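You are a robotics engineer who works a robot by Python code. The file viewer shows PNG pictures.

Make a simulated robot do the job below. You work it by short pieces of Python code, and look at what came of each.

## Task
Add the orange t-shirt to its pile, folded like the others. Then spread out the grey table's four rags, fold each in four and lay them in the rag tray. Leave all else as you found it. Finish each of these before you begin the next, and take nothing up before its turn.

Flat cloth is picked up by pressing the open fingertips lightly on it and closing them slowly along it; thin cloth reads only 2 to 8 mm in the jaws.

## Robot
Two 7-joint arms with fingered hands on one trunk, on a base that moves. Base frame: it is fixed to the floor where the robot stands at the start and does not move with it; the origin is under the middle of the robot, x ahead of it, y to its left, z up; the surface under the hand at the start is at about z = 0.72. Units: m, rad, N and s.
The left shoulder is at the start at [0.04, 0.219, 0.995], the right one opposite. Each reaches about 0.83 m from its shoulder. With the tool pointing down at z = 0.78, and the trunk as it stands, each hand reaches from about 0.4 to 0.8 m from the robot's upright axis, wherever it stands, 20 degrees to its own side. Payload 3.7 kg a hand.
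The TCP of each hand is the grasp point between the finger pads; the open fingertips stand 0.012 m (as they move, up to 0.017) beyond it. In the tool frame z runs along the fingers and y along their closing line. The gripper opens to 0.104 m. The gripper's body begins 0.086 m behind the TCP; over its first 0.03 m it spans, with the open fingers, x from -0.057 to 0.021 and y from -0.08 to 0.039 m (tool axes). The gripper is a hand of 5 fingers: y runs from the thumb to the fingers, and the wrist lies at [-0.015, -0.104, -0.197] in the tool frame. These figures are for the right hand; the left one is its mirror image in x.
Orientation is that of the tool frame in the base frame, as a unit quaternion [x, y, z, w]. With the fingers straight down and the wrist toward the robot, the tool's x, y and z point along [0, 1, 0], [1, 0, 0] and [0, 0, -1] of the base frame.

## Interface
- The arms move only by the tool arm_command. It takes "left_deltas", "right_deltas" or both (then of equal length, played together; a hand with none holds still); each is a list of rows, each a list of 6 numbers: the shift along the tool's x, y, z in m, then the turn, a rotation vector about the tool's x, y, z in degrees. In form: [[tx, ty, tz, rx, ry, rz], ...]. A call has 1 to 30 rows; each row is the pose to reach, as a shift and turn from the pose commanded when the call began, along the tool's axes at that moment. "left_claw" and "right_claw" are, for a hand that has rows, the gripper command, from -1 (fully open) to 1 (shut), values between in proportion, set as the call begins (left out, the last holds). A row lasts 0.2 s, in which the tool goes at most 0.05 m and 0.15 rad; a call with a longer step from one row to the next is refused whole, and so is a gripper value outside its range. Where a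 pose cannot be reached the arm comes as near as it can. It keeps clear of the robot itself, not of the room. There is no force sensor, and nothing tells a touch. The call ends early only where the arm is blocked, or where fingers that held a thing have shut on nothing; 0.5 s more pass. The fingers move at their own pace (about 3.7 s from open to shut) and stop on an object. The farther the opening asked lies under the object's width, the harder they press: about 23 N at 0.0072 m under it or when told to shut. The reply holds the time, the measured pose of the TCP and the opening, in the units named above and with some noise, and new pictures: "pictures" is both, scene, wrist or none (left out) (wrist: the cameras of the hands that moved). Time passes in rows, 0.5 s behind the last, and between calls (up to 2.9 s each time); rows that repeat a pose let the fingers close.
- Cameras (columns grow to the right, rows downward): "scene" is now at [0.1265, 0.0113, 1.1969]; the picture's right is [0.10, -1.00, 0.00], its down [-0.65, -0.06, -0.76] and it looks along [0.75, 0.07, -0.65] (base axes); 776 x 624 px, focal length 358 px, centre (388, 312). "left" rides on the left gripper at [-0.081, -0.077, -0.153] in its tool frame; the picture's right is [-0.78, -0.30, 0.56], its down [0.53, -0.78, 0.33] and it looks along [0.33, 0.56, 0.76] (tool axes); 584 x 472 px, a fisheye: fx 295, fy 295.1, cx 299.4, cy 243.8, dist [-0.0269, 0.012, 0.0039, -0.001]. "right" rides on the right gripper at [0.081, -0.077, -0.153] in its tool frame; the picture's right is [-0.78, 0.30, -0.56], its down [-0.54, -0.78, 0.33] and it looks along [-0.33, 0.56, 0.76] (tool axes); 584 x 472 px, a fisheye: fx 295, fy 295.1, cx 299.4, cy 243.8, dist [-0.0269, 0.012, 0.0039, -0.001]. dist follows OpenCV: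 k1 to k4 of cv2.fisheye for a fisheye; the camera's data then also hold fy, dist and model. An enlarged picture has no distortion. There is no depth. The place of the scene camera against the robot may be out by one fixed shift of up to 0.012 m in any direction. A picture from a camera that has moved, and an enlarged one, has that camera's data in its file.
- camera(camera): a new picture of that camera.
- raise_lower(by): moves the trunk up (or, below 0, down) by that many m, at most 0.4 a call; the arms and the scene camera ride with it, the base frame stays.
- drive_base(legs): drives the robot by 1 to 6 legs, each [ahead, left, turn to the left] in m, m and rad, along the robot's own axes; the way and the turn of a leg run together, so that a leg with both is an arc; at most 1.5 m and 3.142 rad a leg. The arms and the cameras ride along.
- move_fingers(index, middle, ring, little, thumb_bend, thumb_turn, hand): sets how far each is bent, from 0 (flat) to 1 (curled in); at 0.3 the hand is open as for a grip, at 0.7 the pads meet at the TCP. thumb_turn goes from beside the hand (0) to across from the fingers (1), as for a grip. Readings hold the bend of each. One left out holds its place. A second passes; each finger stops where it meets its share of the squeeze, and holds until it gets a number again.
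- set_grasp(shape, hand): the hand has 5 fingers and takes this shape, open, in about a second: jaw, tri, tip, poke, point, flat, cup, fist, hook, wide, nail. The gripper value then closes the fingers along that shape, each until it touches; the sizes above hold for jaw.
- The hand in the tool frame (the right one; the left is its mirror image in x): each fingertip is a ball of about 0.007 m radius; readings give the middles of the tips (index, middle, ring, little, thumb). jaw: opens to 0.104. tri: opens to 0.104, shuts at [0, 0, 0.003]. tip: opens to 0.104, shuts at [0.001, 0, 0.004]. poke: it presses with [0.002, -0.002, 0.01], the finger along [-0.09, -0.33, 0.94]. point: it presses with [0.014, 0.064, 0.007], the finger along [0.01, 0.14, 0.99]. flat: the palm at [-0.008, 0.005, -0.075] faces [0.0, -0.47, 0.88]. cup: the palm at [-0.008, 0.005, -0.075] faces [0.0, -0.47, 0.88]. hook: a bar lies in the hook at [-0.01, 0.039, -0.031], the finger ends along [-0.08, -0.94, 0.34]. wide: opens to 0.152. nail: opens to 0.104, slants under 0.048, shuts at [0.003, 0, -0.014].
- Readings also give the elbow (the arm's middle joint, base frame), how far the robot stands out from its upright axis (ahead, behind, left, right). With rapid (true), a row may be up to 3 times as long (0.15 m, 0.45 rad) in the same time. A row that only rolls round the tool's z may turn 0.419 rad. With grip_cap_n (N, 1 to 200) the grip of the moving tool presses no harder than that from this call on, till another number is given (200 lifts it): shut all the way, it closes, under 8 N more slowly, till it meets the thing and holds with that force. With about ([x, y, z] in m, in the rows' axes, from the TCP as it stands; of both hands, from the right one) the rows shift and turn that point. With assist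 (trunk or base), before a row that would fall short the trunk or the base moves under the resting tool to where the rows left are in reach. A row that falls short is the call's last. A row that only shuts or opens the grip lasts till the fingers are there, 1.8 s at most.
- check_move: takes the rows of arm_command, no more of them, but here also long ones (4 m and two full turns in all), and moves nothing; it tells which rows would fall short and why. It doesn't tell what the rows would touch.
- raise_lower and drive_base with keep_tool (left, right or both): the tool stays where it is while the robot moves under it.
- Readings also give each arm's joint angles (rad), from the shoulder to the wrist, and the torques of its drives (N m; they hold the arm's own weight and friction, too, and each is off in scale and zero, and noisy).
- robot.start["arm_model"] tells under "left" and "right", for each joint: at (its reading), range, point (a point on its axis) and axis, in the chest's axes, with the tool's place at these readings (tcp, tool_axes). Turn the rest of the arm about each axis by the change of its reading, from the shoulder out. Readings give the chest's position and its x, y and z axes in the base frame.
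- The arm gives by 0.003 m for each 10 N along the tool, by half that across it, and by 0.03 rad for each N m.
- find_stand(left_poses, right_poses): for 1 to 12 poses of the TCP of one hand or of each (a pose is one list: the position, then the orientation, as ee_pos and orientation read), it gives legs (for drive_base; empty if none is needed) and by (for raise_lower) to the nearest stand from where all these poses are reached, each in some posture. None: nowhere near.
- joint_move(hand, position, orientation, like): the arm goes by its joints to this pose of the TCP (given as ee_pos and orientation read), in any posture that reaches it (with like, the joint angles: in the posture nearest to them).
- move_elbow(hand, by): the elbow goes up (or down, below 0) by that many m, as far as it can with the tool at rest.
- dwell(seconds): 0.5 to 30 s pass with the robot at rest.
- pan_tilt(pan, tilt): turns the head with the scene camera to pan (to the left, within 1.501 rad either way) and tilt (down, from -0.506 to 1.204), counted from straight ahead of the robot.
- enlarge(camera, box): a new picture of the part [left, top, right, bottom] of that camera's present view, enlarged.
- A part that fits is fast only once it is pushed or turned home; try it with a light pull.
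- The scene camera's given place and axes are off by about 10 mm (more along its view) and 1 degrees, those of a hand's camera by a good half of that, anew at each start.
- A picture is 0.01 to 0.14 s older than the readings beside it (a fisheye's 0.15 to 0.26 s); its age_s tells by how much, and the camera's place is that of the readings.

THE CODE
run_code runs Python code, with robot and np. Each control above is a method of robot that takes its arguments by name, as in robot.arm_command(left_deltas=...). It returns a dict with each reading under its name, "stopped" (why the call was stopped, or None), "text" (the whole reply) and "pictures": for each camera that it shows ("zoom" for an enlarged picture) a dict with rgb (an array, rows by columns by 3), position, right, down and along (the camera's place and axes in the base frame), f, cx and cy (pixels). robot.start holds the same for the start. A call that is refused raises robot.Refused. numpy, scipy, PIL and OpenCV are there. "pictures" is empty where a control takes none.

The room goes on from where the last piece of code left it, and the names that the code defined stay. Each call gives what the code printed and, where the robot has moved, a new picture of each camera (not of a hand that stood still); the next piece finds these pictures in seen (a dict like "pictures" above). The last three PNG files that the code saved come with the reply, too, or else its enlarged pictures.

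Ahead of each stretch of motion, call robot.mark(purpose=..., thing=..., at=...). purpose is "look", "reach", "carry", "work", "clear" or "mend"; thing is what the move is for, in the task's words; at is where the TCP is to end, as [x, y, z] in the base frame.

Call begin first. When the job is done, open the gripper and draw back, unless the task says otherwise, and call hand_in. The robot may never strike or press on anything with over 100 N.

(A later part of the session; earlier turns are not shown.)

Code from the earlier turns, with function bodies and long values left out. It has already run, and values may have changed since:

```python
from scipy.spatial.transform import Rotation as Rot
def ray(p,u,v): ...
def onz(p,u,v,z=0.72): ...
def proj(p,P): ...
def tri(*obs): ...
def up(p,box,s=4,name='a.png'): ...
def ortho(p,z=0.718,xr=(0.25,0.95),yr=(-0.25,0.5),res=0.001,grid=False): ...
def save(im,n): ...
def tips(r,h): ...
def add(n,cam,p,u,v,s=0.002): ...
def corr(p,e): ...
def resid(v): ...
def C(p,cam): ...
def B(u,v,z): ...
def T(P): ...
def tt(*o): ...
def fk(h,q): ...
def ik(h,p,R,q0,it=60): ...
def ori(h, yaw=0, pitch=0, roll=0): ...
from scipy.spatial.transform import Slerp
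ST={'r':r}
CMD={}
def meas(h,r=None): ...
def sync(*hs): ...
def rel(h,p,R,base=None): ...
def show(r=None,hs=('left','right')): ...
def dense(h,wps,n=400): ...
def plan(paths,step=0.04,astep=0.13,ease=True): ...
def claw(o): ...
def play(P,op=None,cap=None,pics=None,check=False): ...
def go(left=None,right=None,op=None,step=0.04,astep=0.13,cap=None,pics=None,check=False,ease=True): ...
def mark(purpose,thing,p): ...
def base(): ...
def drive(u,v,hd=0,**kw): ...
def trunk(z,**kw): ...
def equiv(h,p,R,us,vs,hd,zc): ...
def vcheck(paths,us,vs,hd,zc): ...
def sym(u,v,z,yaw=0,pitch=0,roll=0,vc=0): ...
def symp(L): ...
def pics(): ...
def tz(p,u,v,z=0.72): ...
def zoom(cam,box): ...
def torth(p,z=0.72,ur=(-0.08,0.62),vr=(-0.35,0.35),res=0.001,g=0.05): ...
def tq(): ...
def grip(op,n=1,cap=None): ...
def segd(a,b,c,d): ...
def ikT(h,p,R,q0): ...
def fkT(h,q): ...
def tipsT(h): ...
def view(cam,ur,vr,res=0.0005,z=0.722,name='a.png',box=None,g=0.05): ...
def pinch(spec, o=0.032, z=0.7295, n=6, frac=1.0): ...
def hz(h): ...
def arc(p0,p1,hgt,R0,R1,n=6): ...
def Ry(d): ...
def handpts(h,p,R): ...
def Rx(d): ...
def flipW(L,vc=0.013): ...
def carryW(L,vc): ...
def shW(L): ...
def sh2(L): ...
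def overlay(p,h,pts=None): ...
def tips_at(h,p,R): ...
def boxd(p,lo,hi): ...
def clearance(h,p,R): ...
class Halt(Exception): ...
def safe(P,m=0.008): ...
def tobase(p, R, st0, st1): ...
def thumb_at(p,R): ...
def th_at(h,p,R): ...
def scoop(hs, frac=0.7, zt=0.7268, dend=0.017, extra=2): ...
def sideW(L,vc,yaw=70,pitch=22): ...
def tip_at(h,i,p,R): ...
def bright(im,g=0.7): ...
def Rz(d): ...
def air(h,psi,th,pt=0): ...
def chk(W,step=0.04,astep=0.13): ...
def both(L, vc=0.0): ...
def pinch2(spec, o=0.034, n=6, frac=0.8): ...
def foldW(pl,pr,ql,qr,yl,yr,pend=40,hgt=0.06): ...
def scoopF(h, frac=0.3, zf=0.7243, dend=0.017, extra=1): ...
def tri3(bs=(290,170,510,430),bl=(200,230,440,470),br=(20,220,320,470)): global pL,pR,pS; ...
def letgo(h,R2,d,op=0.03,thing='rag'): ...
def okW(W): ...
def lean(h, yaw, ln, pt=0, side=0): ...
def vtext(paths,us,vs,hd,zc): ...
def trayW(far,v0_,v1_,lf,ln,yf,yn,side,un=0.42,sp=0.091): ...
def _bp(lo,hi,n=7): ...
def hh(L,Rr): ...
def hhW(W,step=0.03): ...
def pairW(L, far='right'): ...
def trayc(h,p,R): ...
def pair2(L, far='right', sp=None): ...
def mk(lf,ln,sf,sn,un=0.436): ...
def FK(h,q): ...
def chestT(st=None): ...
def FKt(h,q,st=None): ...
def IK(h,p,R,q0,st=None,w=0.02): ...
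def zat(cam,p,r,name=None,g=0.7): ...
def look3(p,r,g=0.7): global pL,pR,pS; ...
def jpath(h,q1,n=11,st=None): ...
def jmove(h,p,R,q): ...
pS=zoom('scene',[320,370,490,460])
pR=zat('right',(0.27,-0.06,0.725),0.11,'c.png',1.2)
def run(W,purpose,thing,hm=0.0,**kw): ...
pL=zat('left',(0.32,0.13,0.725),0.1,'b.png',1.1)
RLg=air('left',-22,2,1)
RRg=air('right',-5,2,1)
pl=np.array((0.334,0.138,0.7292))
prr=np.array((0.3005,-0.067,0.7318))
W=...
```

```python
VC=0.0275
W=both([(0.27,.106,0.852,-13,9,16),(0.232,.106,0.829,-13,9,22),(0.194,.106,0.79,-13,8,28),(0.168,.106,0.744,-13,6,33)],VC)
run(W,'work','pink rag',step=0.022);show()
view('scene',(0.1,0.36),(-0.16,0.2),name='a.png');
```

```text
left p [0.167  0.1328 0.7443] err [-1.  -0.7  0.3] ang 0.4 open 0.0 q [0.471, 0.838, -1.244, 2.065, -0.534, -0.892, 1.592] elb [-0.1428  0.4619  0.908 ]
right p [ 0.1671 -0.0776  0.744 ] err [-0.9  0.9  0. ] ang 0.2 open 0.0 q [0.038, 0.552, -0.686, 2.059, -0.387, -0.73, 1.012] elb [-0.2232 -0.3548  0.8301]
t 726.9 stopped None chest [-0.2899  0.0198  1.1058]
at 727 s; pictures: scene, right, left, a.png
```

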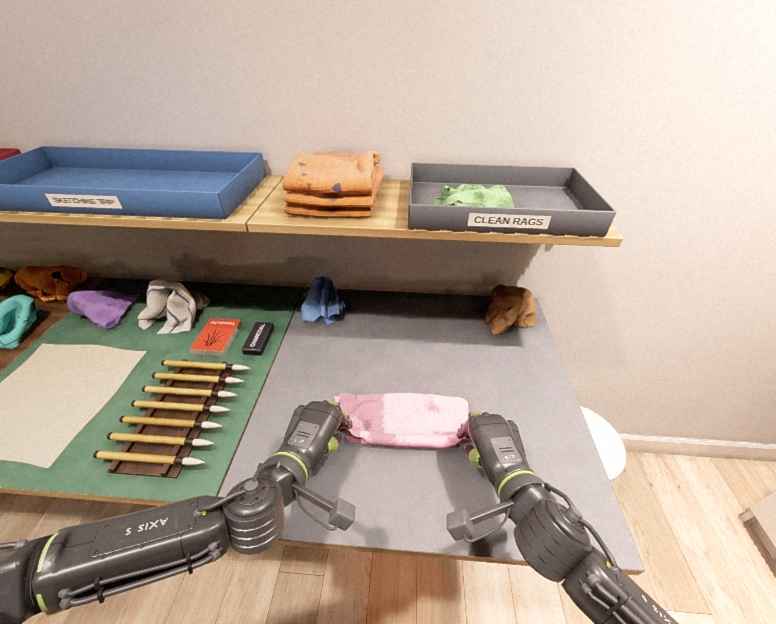

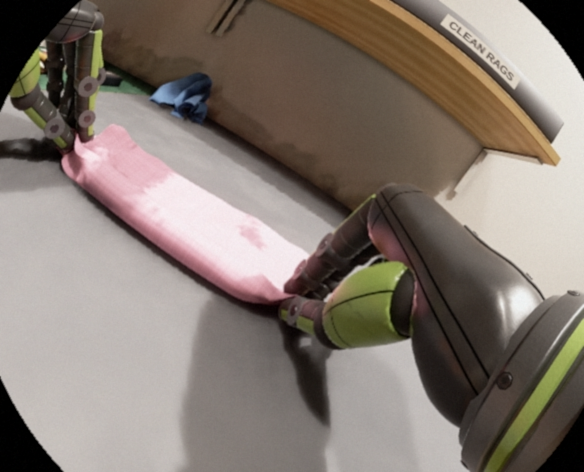

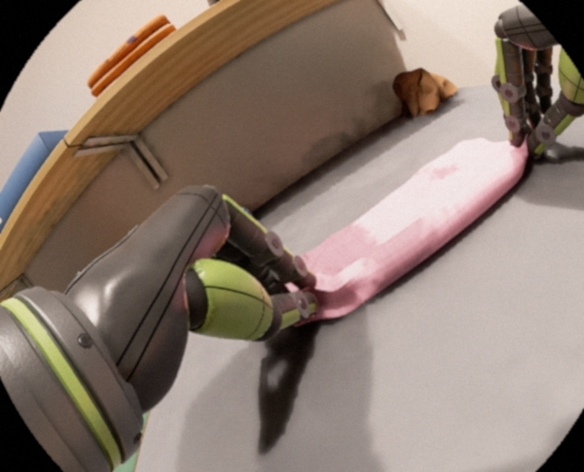

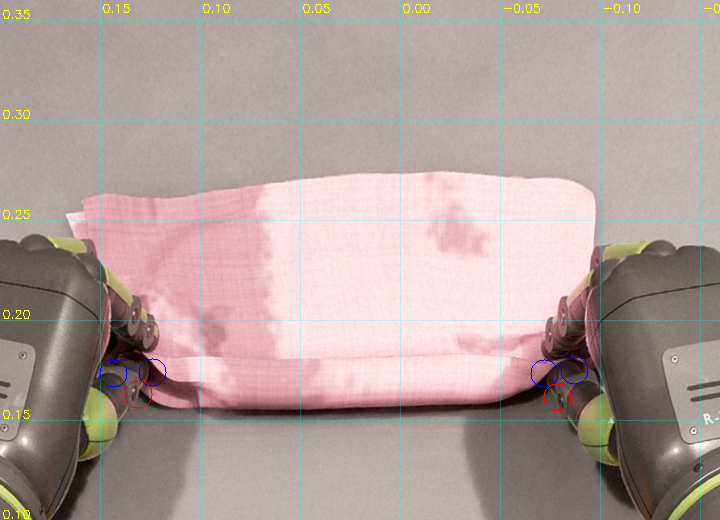

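```python
P={}
for h,s in (('left',1),('right',-1)):
    p,R=CMD[h];R2=air(h,-22,3,0);sl=Slerp([0,1],Rot.from_matrix([R,R2]))
    P[h]=[(p+np.array(d),sl(f).as_matrix()) for f,d in ((0.12,(-0.002,0,0)),(0.33,(-0.009,0,-0.002)),(0.54,(-0.019,0,-0.004)),(0.75,(-0.03,s*0.002,-0.005)),(0.92,(-0.04,s*0.005,-0.003)),(1,(-0.043,s*0.012,0.012)))]
print(safe(P,0.005),[round(float(hh(a,b)),3) for a,b in zip(P['left'],P['right'])]);rr=play(P,check=True)
if 'every row' in rr['text']:
    mark('clear','pink rag',P['right'][-1][0]);play(P,{'left':0.03,'right':0.03})
    W={h:[((0.15,VC+s*0.15,0.79),ori(h,45,3))] for h,s in (('left',1),('right',-1))}
    run(W,'reach','pink rag',op={'left':0.045,'right':0.045},step=0.03);show()
    view('scene',(0.1,0.36),(-0.16,0.2),name='a.png');
    pL=zat('left',(0.21,0.08,0.725),0.1,'b.png',1.2);pR=zat('right',(0.21,-0.03,0.725),0.1,'c.png',1.2)
```

```text
True [0.068, 0.07, 0.07, 0.072, 0.074, 0.085]
6 rows: every row is in reach
left fingertips at the last pose, as now bent (base frame): [[0.453, 0.248, 0.751], [0.459, 0.268, 0.752], [0.463, 0.283, 0.754], [0.473, 0.296, 0.765], [0.443, 0.26, 0.752]]
right fingertips at the last pose, as now bent (base frame): [[0.429, 0.03, 0.751], [0.433, 0.015, 0.751], [0.432, -0.002, 0.754], [0.439, -0.017, 0.765], [0.417, 0.022, 0.752]]
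left p [0.1499 0.1782 0.7899] err [-0.1  0.7 -0.1] ang 0.4 open 0.0442 q [1.112, 1.047, -1.452, 2.044, 1.031, -0.749, 0.326] elb [-0.0928  0.5039  1.0309]
right p [ 0.1495 -0.122   0.7897] err [-0.5  0.5 -0.3] ang 0.4 open 0.0422 q [0.6, 0.86, -0.805, 2.053, 0.948, -1.072, 0.134] elb [-0.1149 -0.4302  0.935 ]
t 730.0 stopped None chest [-0.2889  0.0198  1.1059]
at 730 s; pictures: scene, right, left, a.png, b.png, c.png
```

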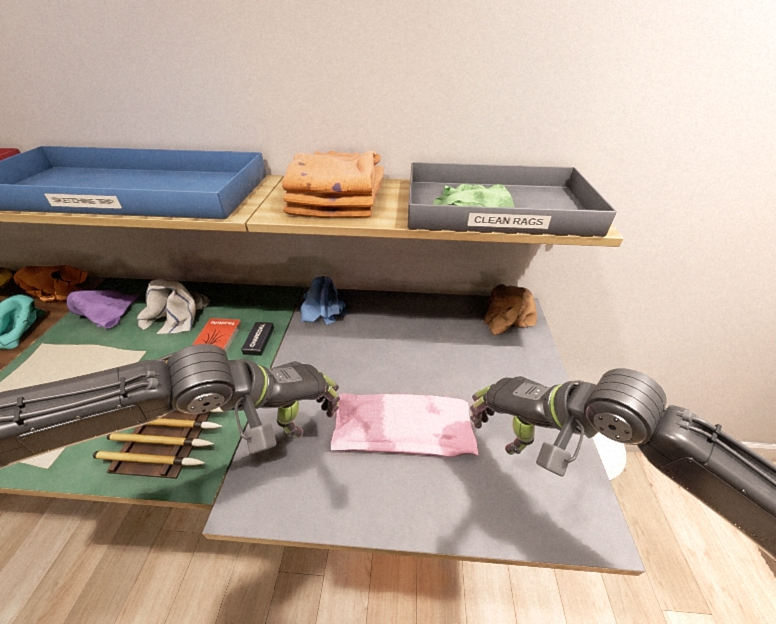

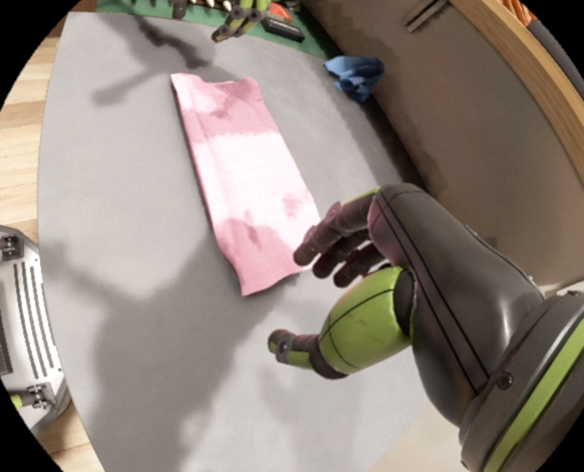

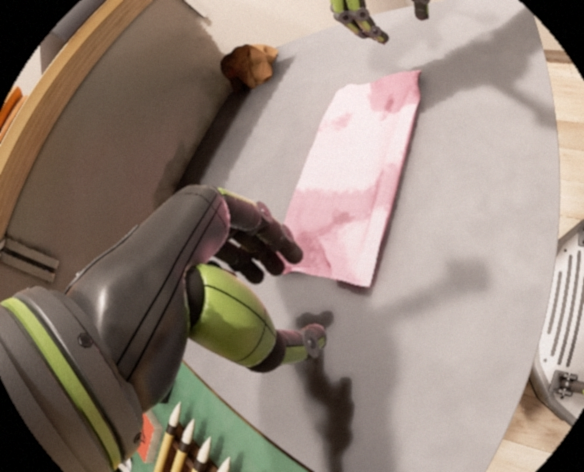

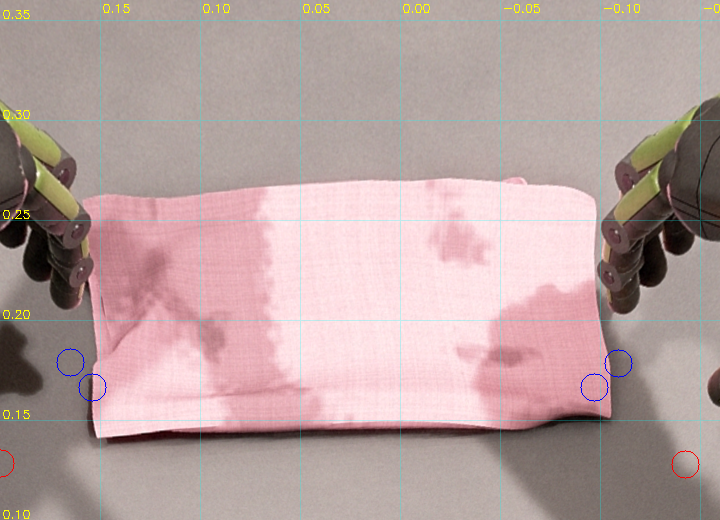

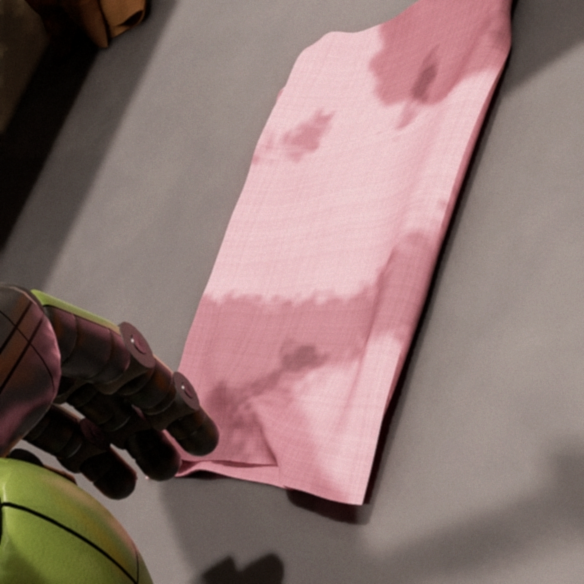

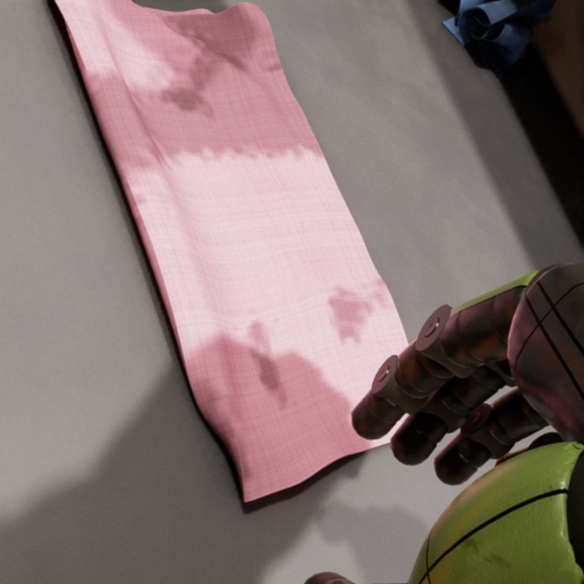

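```python
VM=0.027;SP=0.09
RN=lean('left',90,2,1);RF=lean('right',90,-1,1.5)
W={'right':[((0.228,-0.06,0.785),ori('right',68,3)),((0.248,VM-0.005,0.772),lean('right',88,-1,2)),((0.248,VM,0.752),RF)],
   'left':[((0.155,0.11,0.785),ori('left',70,2)),((0.157,VM+0.005,0.772),lean('left',88,3,1)),((0.157,VM,0.752),RN)]}
print(hhW(W))
def mk2(lf,ln,sf,sn,un=0.437,v0=-0.262,v1=-0.165,zf=1.03):
    d=v1-v0
    return pair2([(0.34,v0+0.05,1.205,lf-2,ln-2,0,sn*0.5,6),(un,v0,1.2,lf,ln,sf*0.4,sn*0.9,0),(un,v0,zf+0.111,lf,ln,sf,sn,0),(un,v0+d*0.33,zf+0.103,lf,ln,sf,sn,0),(un,v0+d*0.64,zf+0.08,lf,ln,sf,sn,0),(un,v1,zf+0.024,lf,ln,sf,sn*0.72,0)])
run(W,'reach','pink rag',op={'left':0.046,'right':0.046},step=0.025,astep=0.11);show()
for a in ((14,24,8,34),(18,27,8,34)):
    Wt=mk2(*a);print(a,[round(float(hh(x,y)),3) for x,y in zip(Wt['left'],Wt['right'])],{h:trayc(h,*Wt[h][-1]) for h in Wt})
    for hd,vb in ((14,-0.16),(14,-0.22),(22,-0.2),(22,-0.26),(28,-0.28)):
        print('  ',hd,vb,vtext(Wt,-0.19,vb,hd,1.23)[:130])
```

```text
[0.169 0.136 0.105 0.064 0.011 0.003 0.012 0.013]
left p [0.1571 0.0273 0.7521] err [0.1 0.3 0.1] ang 0.3 open 0.0454 q [1.19, 0.531, -1.548, 1.6, 1.597, -0.822, -0.656] elb [0.0122 0.3822 1.0021]
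right p [0.2471 0.0282 0.7519] err [-0.9  1.2 -0.1] ang 0.4 open 0.0451 q [0.997, 0.202, -0.981, 1.035, 1.431, -1.241, -1.0] elb [ 0.0197 -0.2463  0.9451]
t 732.5 stopped None chest [-0.2875  0.02    1.1059]
(14, 24, 8, 34) [0.008, 0.004, 0.004, 0.004, 0.004, 0.007] {'right': array([0.101, 0.026, 0.072, 0.146, 0.014, 0.198]), 'left': array([0.004, 0.117, 0.088, 0.051, 0.002, 0.054])}
   14 -0.16 right hand would fall short: row 2 (row 2: the arm is stretched; short by 0.004 m and 0.0 rad; another posture of the arm reaches 
   14 -0.22 right hand would fall short: row 2, 6 (row 2: the arm is stretched; short by 0.01 m and 0.017 rad; no clear posture reaches the la
   22 -0.2 left hand would fall short: row 2 (row 2: joint 2 at its end (1 is at the shoulder); short by 0.006 m and 0.017 rad; another postu
   22 -0.26 every row is in reach | left 
   28 -0.28 left hand would fall short: row 2, 3, 4, 5, 6 (row 2: joint 2 at its end (1 is at the shoulder); short by 0.021 m and 0.052 rad; n
(18, 27, 8, 34) [0.005, 0.001, 0.001, 0.001, 0.001, 0.004] {'right': array([0.091, 0.026, 0.071, 0.146, 0.013, 0.198]), 'left': array([0.001, 0.118, 0.088, 0.05 , 0.001, 0.056])}
   14 -0.16 every row is in reach | left 
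   14 -0.22 every row is in reach | left 
   22 -0.2 every row is in reach | left 
   22 -0.26 every row is in reach | left 
   28 -0.28 left hand would fall short: row 2, 3, 4, 5, 6 (row 2: joint 2 at its end (1 is at the shoulder); short by 0.011 m and 0.017 rad; n
at 732 s; pictures: scene, right, left
```

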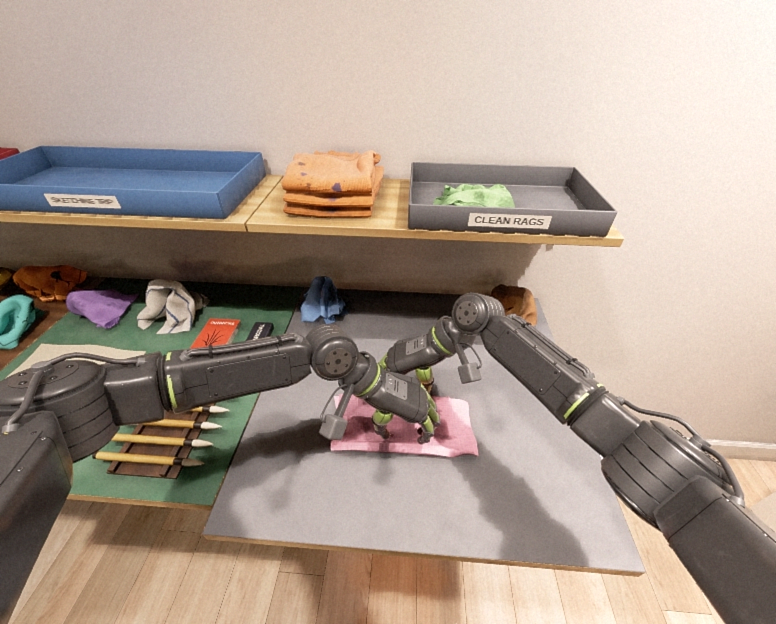

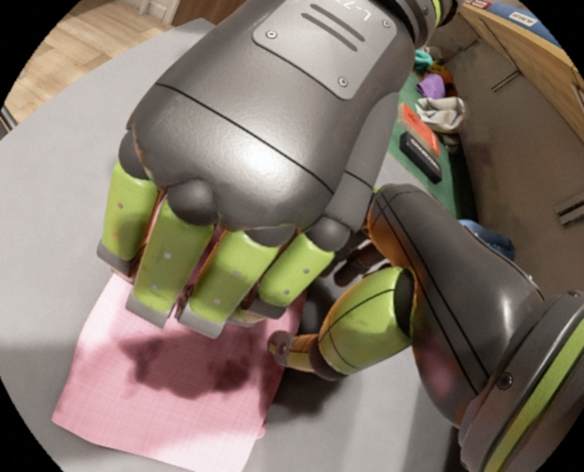

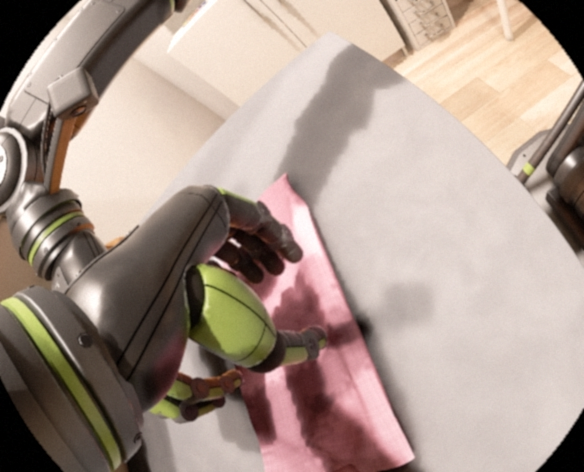

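```python
zl,zr=0.7295,0.7308
P=plan({'left':[((0.1575,VM,zl+0.008),RN),((0.1575,VM,zl),RN)],'right':[((0.2485,VM-0.001,zr+0.008),RF),((0.2485,VM-0.001,zr),RF)]},0.012,0.1,ease=False)
rr=play(P);show();print(rr['left_joint torques'],rr['right_joint torques']);print(tipsT('left')[:,2],tipsT('right')[:,2])
```

```text
left p [0.1575 0.0268 0.7308] err [-0.  -0.2  1.3] ang 0.4 open 0.0458 q [1.15, 0.513, -1.553, 1.555, 1.587, -0.798, -0.693] elb [0.0108 0.3771 0.9901]
right p [0.2486 0.0267 0.7344] err [0.1 0.7 3.6] ang 0.4 open 0.0458 q [0.976, 0.188, -0.981, 0.99, 1.422, -1.213, -1.047] elb [ 0.0174 -0.2425  0.9398]
t 733.3 stopped None chest [-0.2889  0.02    1.1061]
[14.15, -0.2, 5.39, 1.18, 0.35, 0.41, 0.07] [11.41, -1.26, 2.59, 2.43, 0.22, 0.16, -0.09]
[0.7264 0.7279 0.7331 0.7458 0.7276] [0.7318 0.7316 0.7335 0.7469 0.7305]
at 733 s; pictures: scene, right, left
```

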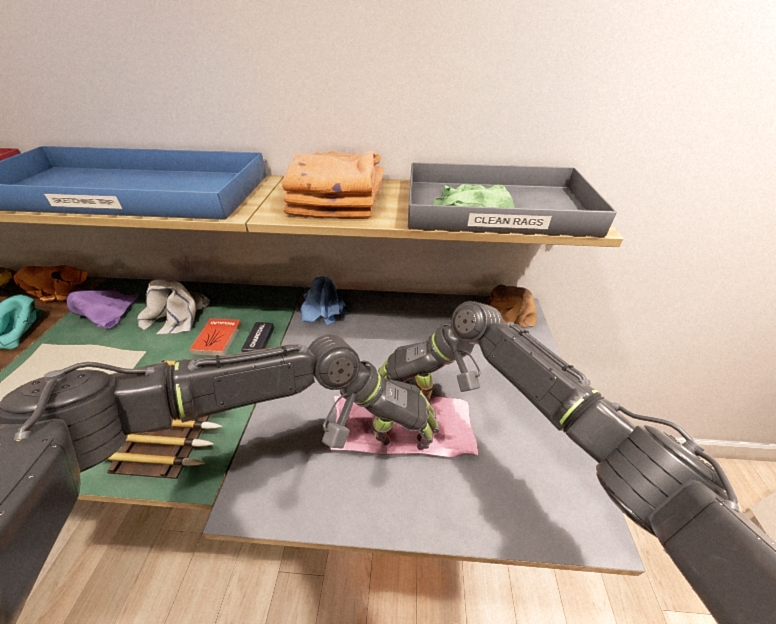

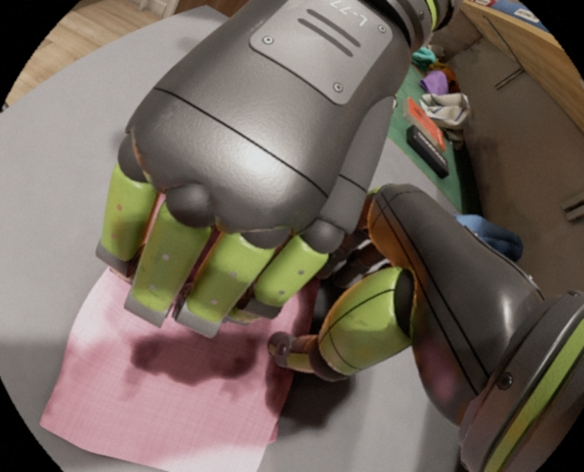

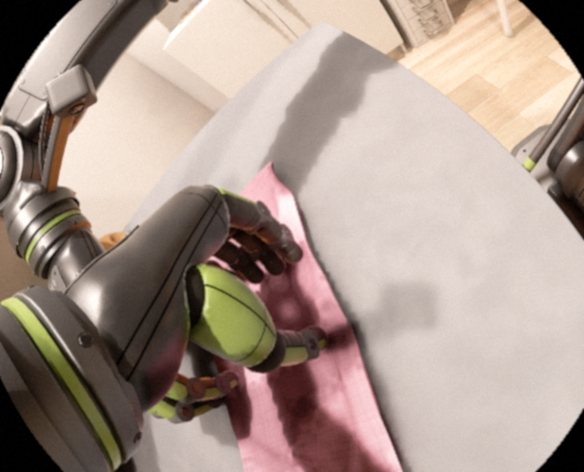

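```python
RN2=lean('left',90,2,2);RF2=lean('right',90,-0.5,0.6)
P={'left':[(np.array((0.1575,VM,0.729)),RN2)]*8,'right':[(np.array((0.2485,VM-0.001,0.7316)),RF2)]*8}
rr=play(P,{'left':0,'right':0},cap=15)
for h in P: print(h,np.array(rr[h+'_fingertips'])[[0,1,4],1])
run({'left':[((0.157,VM,0.795),lean('left',90,7,3))],'right':[((0.2485,VM-0.001,0.797),lean('right',90,1,3))]},'work','pink rag',step=0.018);show()
tri3((330,330,500,480),(200,160,420,460),(30,220,390,470))
```

```text
left [ 0.0008  0.0008 -0.0142]
right [ 0.0033  0.0028 -0.0124]
left p [0.1583 0.027  0.795 ] err [1.3 0.  0. ] ang 0.2 open 0.0 q [1.236, 0.59, -1.508, 1.735, 1.517, -0.82, -0.569] elb [0.0085 0.399  1.017 ]
right p [0.2481 0.026  0.7969] err [-0.4  0.  -0.1] ang 0.2 open 0.0 q [1.04, 0.26, -0.977, 1.166, 1.452, -1.26, -0.918] elb [ 0.024  -0.2648  0.958 ]
t 737.2 stopped None chest [-0.2874  0.0201  1.1051]
at 738 s; pictures: scene, right, left, a.png, b.png, c.png
```

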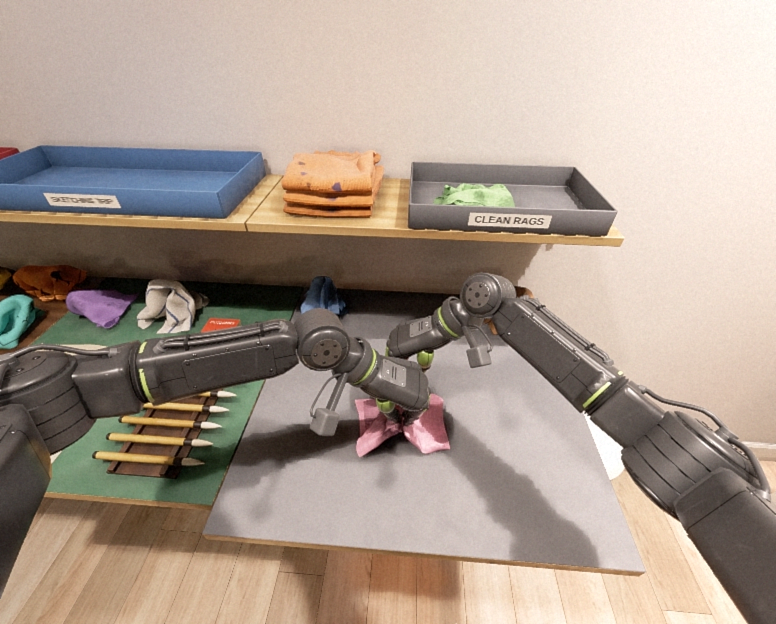

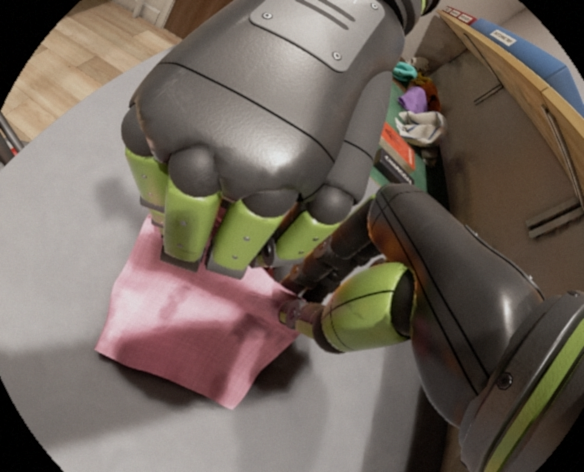

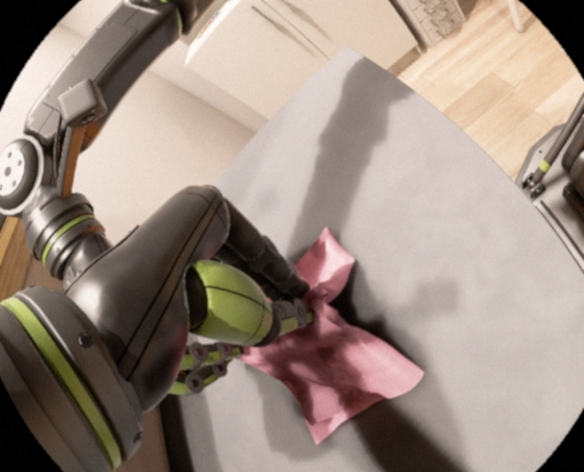

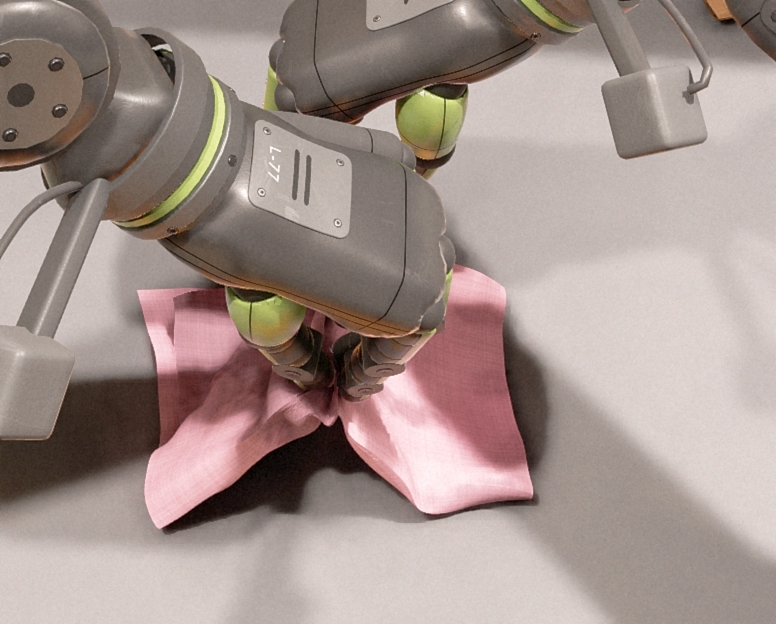

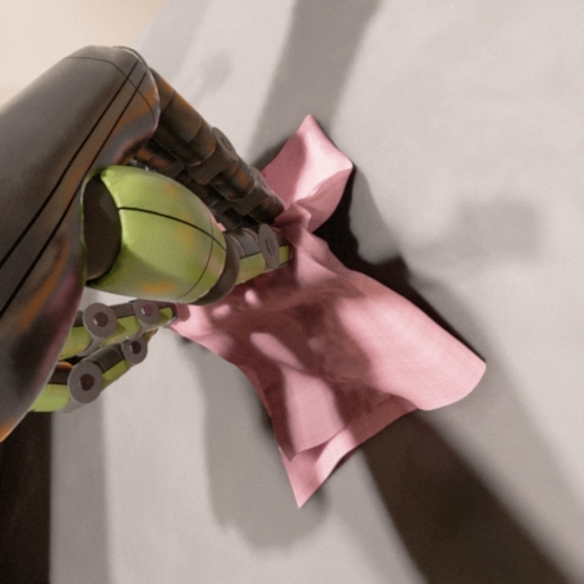

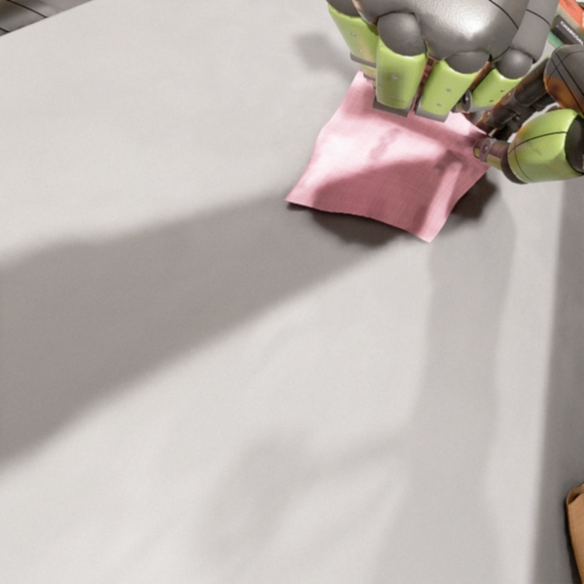

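```python
SP=0.0915
Wl=pair2([(0.16,0.015,0.92,5,13,-3,3,0),(0.16,-0.05,1.075,10,20,-3,6,0)])
run(Wl,'carry','pink rag',step=0.03);show()
for a in ((14,24,6,32),(16,26,6,32),(12,22,6,32)):
    Wt=mk2(*a,un=0.44);print(a,[round(float(hh(x,y)),3) for x,y in zip(Wt['left'],Wt['right'])],{h:trayc(h,*Wt[h][-1]) for h in Wt})
    for hd,vb in ((15,-0.18),(18,-0.2),(18,-0.23),(22,-0.24),(22,-0.27)):
        print('  ',hd,vb,vtext(Wt,-0.19,vb,hd,1.23)[:130])
tri3((330,200,580,440),(200,160,440,460),(100,220,390,470))
```

```text
left p [ 0.1605 -0.0492  1.0751] err [0.5 0.8 0.1] ang 0.3 open 0.0 q [1.749, 0.407, -1.295, 1.766, 1.62, -1.072, -0.236] elb [0.042  0.3471 1.1641]
right p [ 0.2504 -0.0506  1.0771] err [-1.1 -0.6  0.1] ang 0.2 open 0.0 q [1.475, 0.405, -0.792, 1.316, 1.621, -1.623, -0.723] elb [ 0.0475 -0.3106  1.091 ]
t 741.6 stopped None chest [-0.2873  0.0193  1.1053]
(14, 24, 6, 32) [0.009, 0.006, 0.006, 0.006, 0.006, 0.008] {'right': array([0.099, 0.022, 0.07 , 0.147, 0.015, 0.2  ]), 'left': array([0.007, 0.114, 0.087, 0.056, 0.002, 0.058])}
   15 -0.18 right hand would fall short: row 2 (row 2: the arm is stretched; short by 0.004 m and 0.0 rad; another posture of the arm reaches 
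   18 -0.2 every row is in reach | left 
   18 -0.23 every row is in reach | left 
   22 -0.24 every row is in reach | left 
   22 -0.27 every row is in reach | left 
(16, 26, 6, 32) [0.008, 0.004, 0.004, 0.004, 0.004, 0.007] {'right': array([0.094, 0.022, 0.069, 0.147, 0.015, 0.2  ]), 'left': array([0.005, 0.115, 0.087, 0.055, 0.002, 0.059])}
   15 -0.18 every row is in reach | left 
   18 -0.2 every row is in reach | left 
   18 -0.23 every row is in reach | left 
   22 -0.24 every row is in reach | left 
   22 -0.27 every row is in reach | left 
(12, 22, 6, 32) [0.01, 0.007, 0.007, 0.007, 0.007, 0.009] {'right': array([0.104, 0.021, 0.07 , 0.147, 0.016, 0.2  ]), 'left': array([0.009, 0.114, 0.088, 0.057, 0.003, 0.058])}
   15 -0.18 right hand would fall short: row 2, 3 (row 2: the arm is stretched; short by 0.015 m and 0.017 rad; another posture of the arm rea
   18 -0.2 every row is in reach | left 
   18 -0.23 right hand would fall short: row 2 (row 2: the arm is stretched; short by 0.005 m and 0.0 rad; no clear posture reaches the last p
   22 -0.24 left hand would fall short: row 2, 3, 6 (row 2: joint 2 at its end (1 is at the shoulder); short by 0.01 m and 0.017 rad; the last
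   22 -0.27 left hand would fall short: row 2, 6 (row 2: the arm is stretched; short by 0.007 m and 0.017 rad; no clear posture reaches the la
at 742 s; pictures: scene, right, left, a.png, b.png, c.png
```

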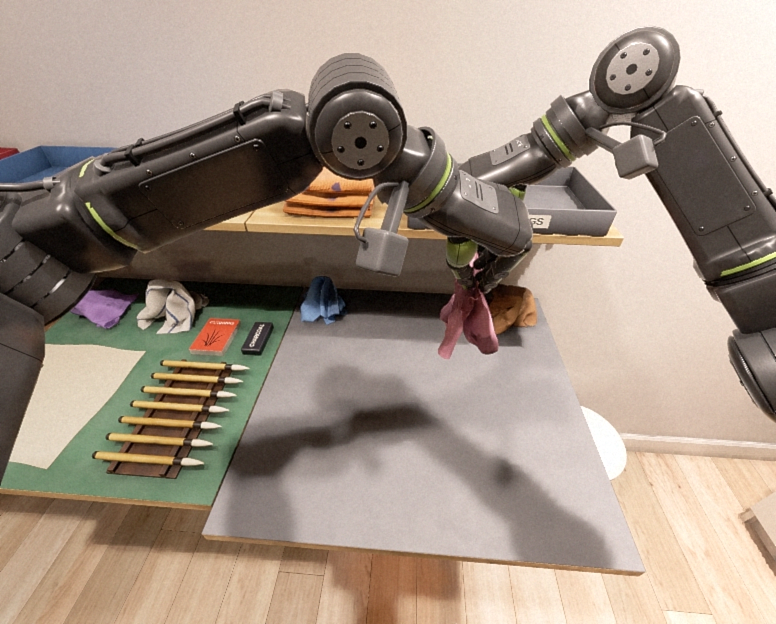

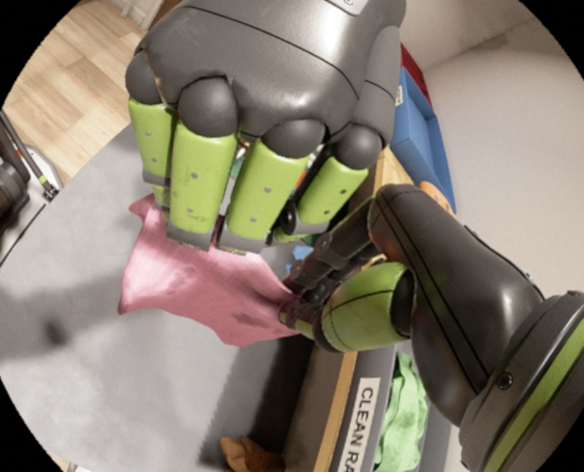

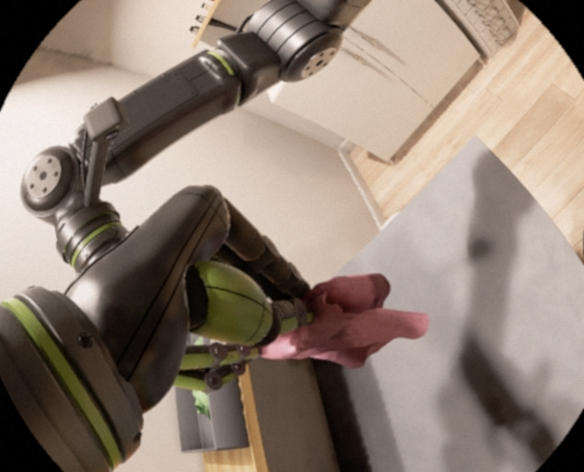

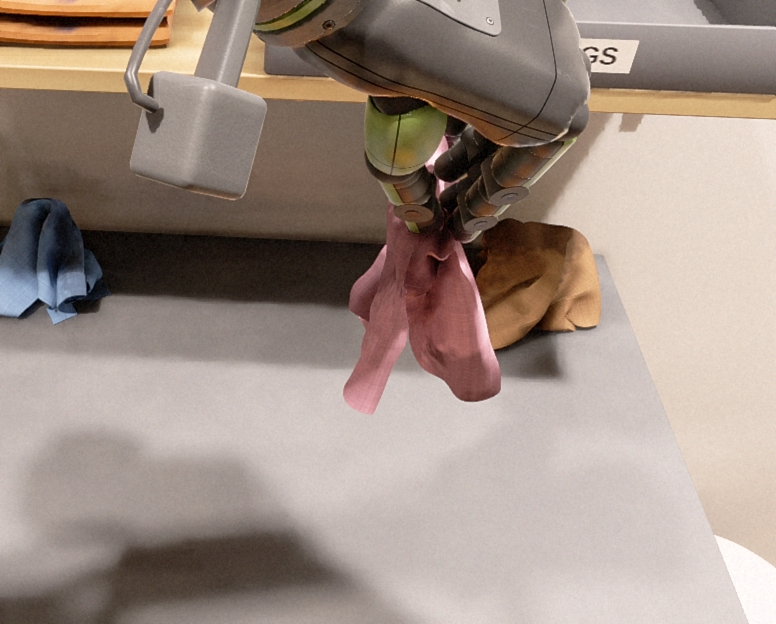

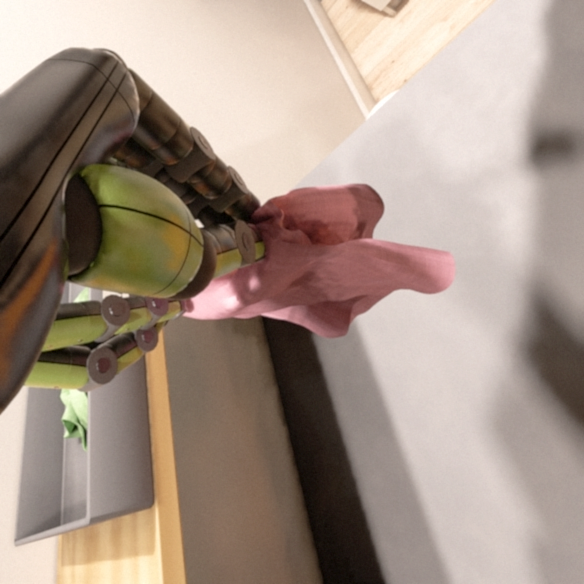

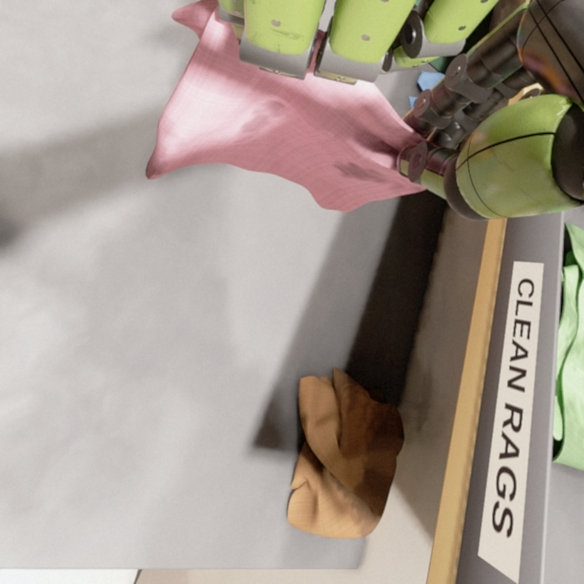

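```python
mark('carry','pink rag',(0.53,-0.165,1.055))
trunk(1.23);drive(-0.19,-0.205,18);show()
W1=pair2([(0.345,-0.2,1.205,12,22,0,18,8),(0.44,-0.255,1.198,14,24,3,29,0),(0.442,-0.258,1.165,14,24,6,33,0)])
print(hhW(W1))
run(W1,'carry','pink rag',step=0.028,astep=0.1);show()
look3((0.48,-0.25,1.1),0.1,0.85)
```

```text
trunk [0.0293, 0.1755, 1.2316] None
base [-0.19  -0.204 18.047] None
left p [ 0.2629 -0.133   1.1994] err [0. 0. 0.] ang 0.0 open 0.0 q [1.747, 0.41, -1.299, 1.773, 1.614, -1.068, -0.23] elb [0.0262 0.2088 1.29  ]
right p [ 0.3495 -0.1064  1.2007] err [0. 0. 0.] ang 0.0 open 0.0 q [1.47, 0.408, -0.792, 1.323, 1.62, -1.62, -0.721] elb [ 0.2357 -0.4169  1.2159]
t 746.8 stopped None chest [-0.1827 -0.2068  1.2319]
[0.011 0.01  0.01  0.009 0.009 0.008 0.007 0.007 0.006 0.006 0.006]
left p [ 0.4418 -0.2571  1.1657] err [-0.2  0.9  0.7] ang 0.2 open 0.0 q [1.543, -0.183, -1.265, 0.595, 2.358, -0.895, -1.491] elb [0.0992 0.0374 1.2301]
right p [ 0.5328 -0.2565  1.168 ] err [-0.7  1.5  1. ] ang 0.2 open 0.0 q [1.634, 0.426, -0.871, 0.593, 1.386, -1.58, -1.201] elb [ 0.2343 -0.4221  1.2641]
t 750.7 stopped None chest [-0.1824 -0.2069  1.2321]
at 751 s; pictures: scene, right, left, a.png, b.png, c.png
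```

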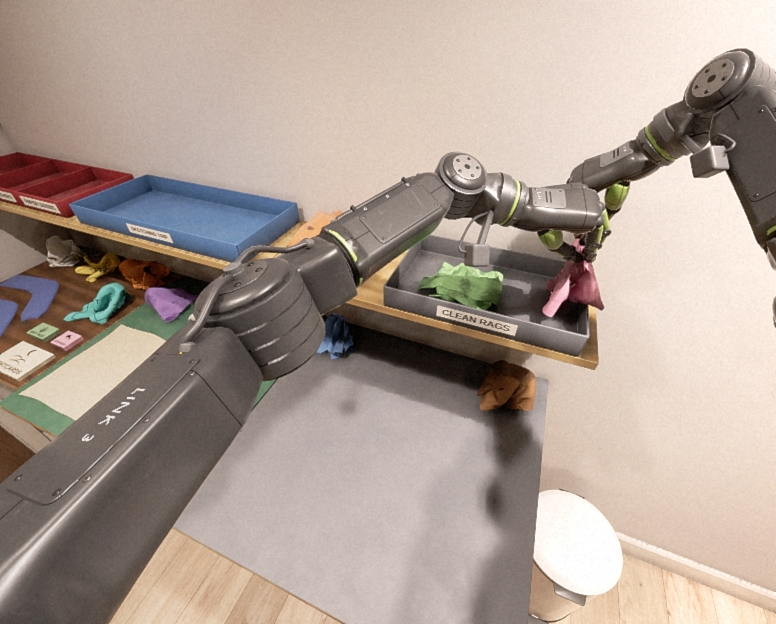

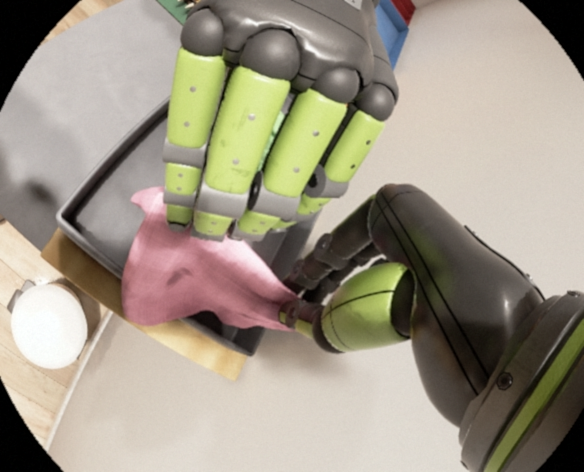

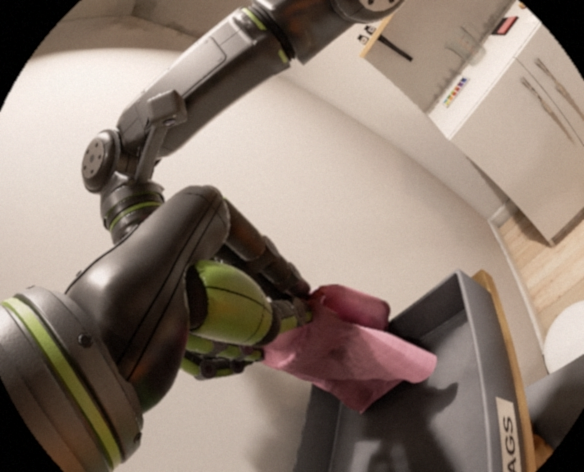

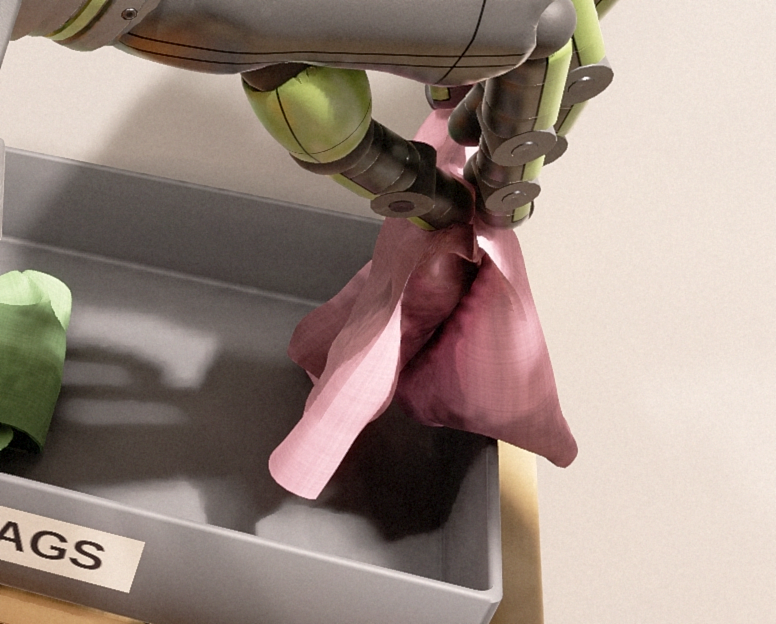

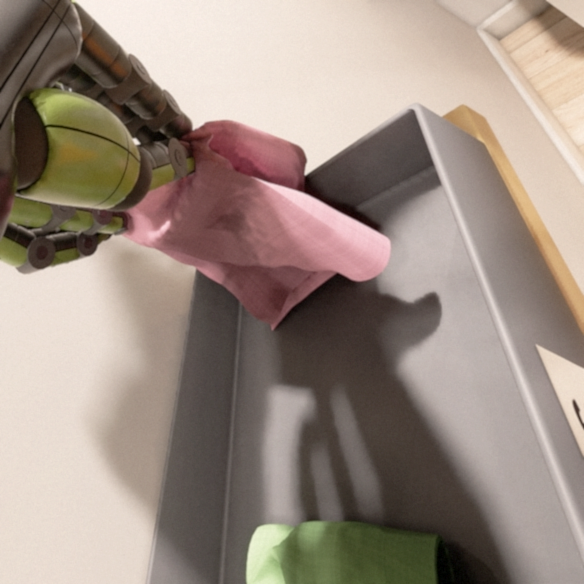

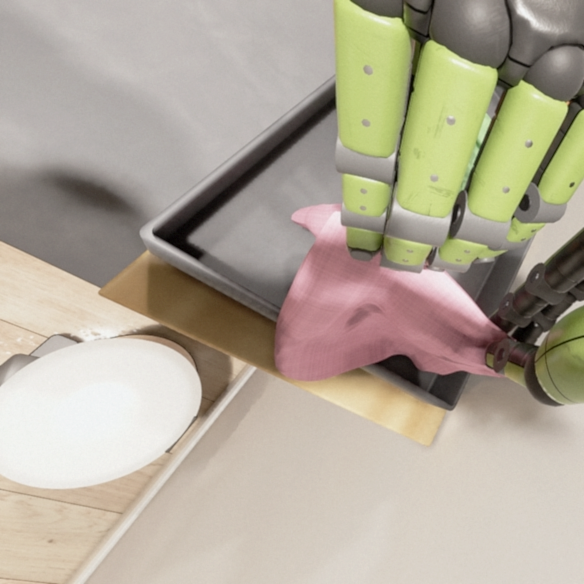

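```python
print('crease corner',tt((pS,290,492),(pL,385,262)),tt((pS,312,498),(pR,292,217)))
print('loose corner',tt((pS,290,352),(pL,273,328)))
print('trail crease',tt((pS,568,466),(pR,300,380)),tt((pS,568,466),(pL,303,150)))
print('tray corner',tt((pS,494,597),(pL,415,104),(pR,141,233)))
print('green fold',tt((pS,45,445),(pL,440,535)))
```

```text
crease corner (array([ 0.4227, -0.2329,  1.0639]), array([0.0006, 0.0006])) (array([ 0.4206, -0.2391,  1.0645]), array([0., 0.]))
loose corner (array([ 0.5162, -0.2291,  1.0532]), array([0.0008, 0.0008]))
trail crease (array([ 0.4839, -0.3181,  1.0551]), array([0.0014, 0.0014])) (array([ 0.4578, -0.3122,  1.074 ]), array([0.0011, 0.0011]))
tray corner (array([ 0.3811, -0.2899,  1.0751]), array([0.0013, 0.0015, 0.001 ]))
green fold (array([ 0.434 , -0.1562,  1.05  ]), array([0.0005, 0.0005]))
at 751 s; pictures: none, as the robot has not moved
```

```python
un=0.436
W2=pair2([(un+0.002,-0.284,1.157,14,24,6,35,0),(un,-0.283,1.138,14,24,7,35,0),(un,-0.245,1.134,14,24,7,34,0),(un,-0.206,1.112,14,24,7,32,0),(un,-0.179,1.083,14,24,7,27,0),(un,-0.161,1.058,14,24,7,22,0)])
print(hhW(W2),{h:trayc(h,*W2[h][-1]) for h in W2})
run(W2,'carry','pink rag',step=0.016,astep=0.09);show()
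look3((0.48,-0.21,1.05),0.11,0.85)
```

```text
[0.005 0.005 0.006 0.006 0.007 0.008 0.008] {'right': array([0.104, 0.026, 0.076, 0.143, 0.019, 0.196]), 'left': array([0.006, 0.118, 0.091, 0.063, 0.007, 0.063])}
left p [ 0.4356 -0.1597  1.0585] err [-0.4  1.3  0.5] ang 0.3 open 0.0 q [1.433, 0.019, -1.382, 0.74, 2.292, -0.92, -1.59] elb [0.0856 0.0994 1.193 ]
right p [ 0.5265 -0.1595  1.0609] err [-1.   1.5  0.9] ang 0.1 open 0.0 q [1.449, 0.272, -0.883, 0.618, 1.295, -1.368, -1.117] elb [ 0.2343 -0.3729  1.2071]
t 754.0 stopped None chest [-0.1825 -0.2063  1.232 ]
at 754 s; pictures: scene, right, left, a.png, b.png, c.png
```

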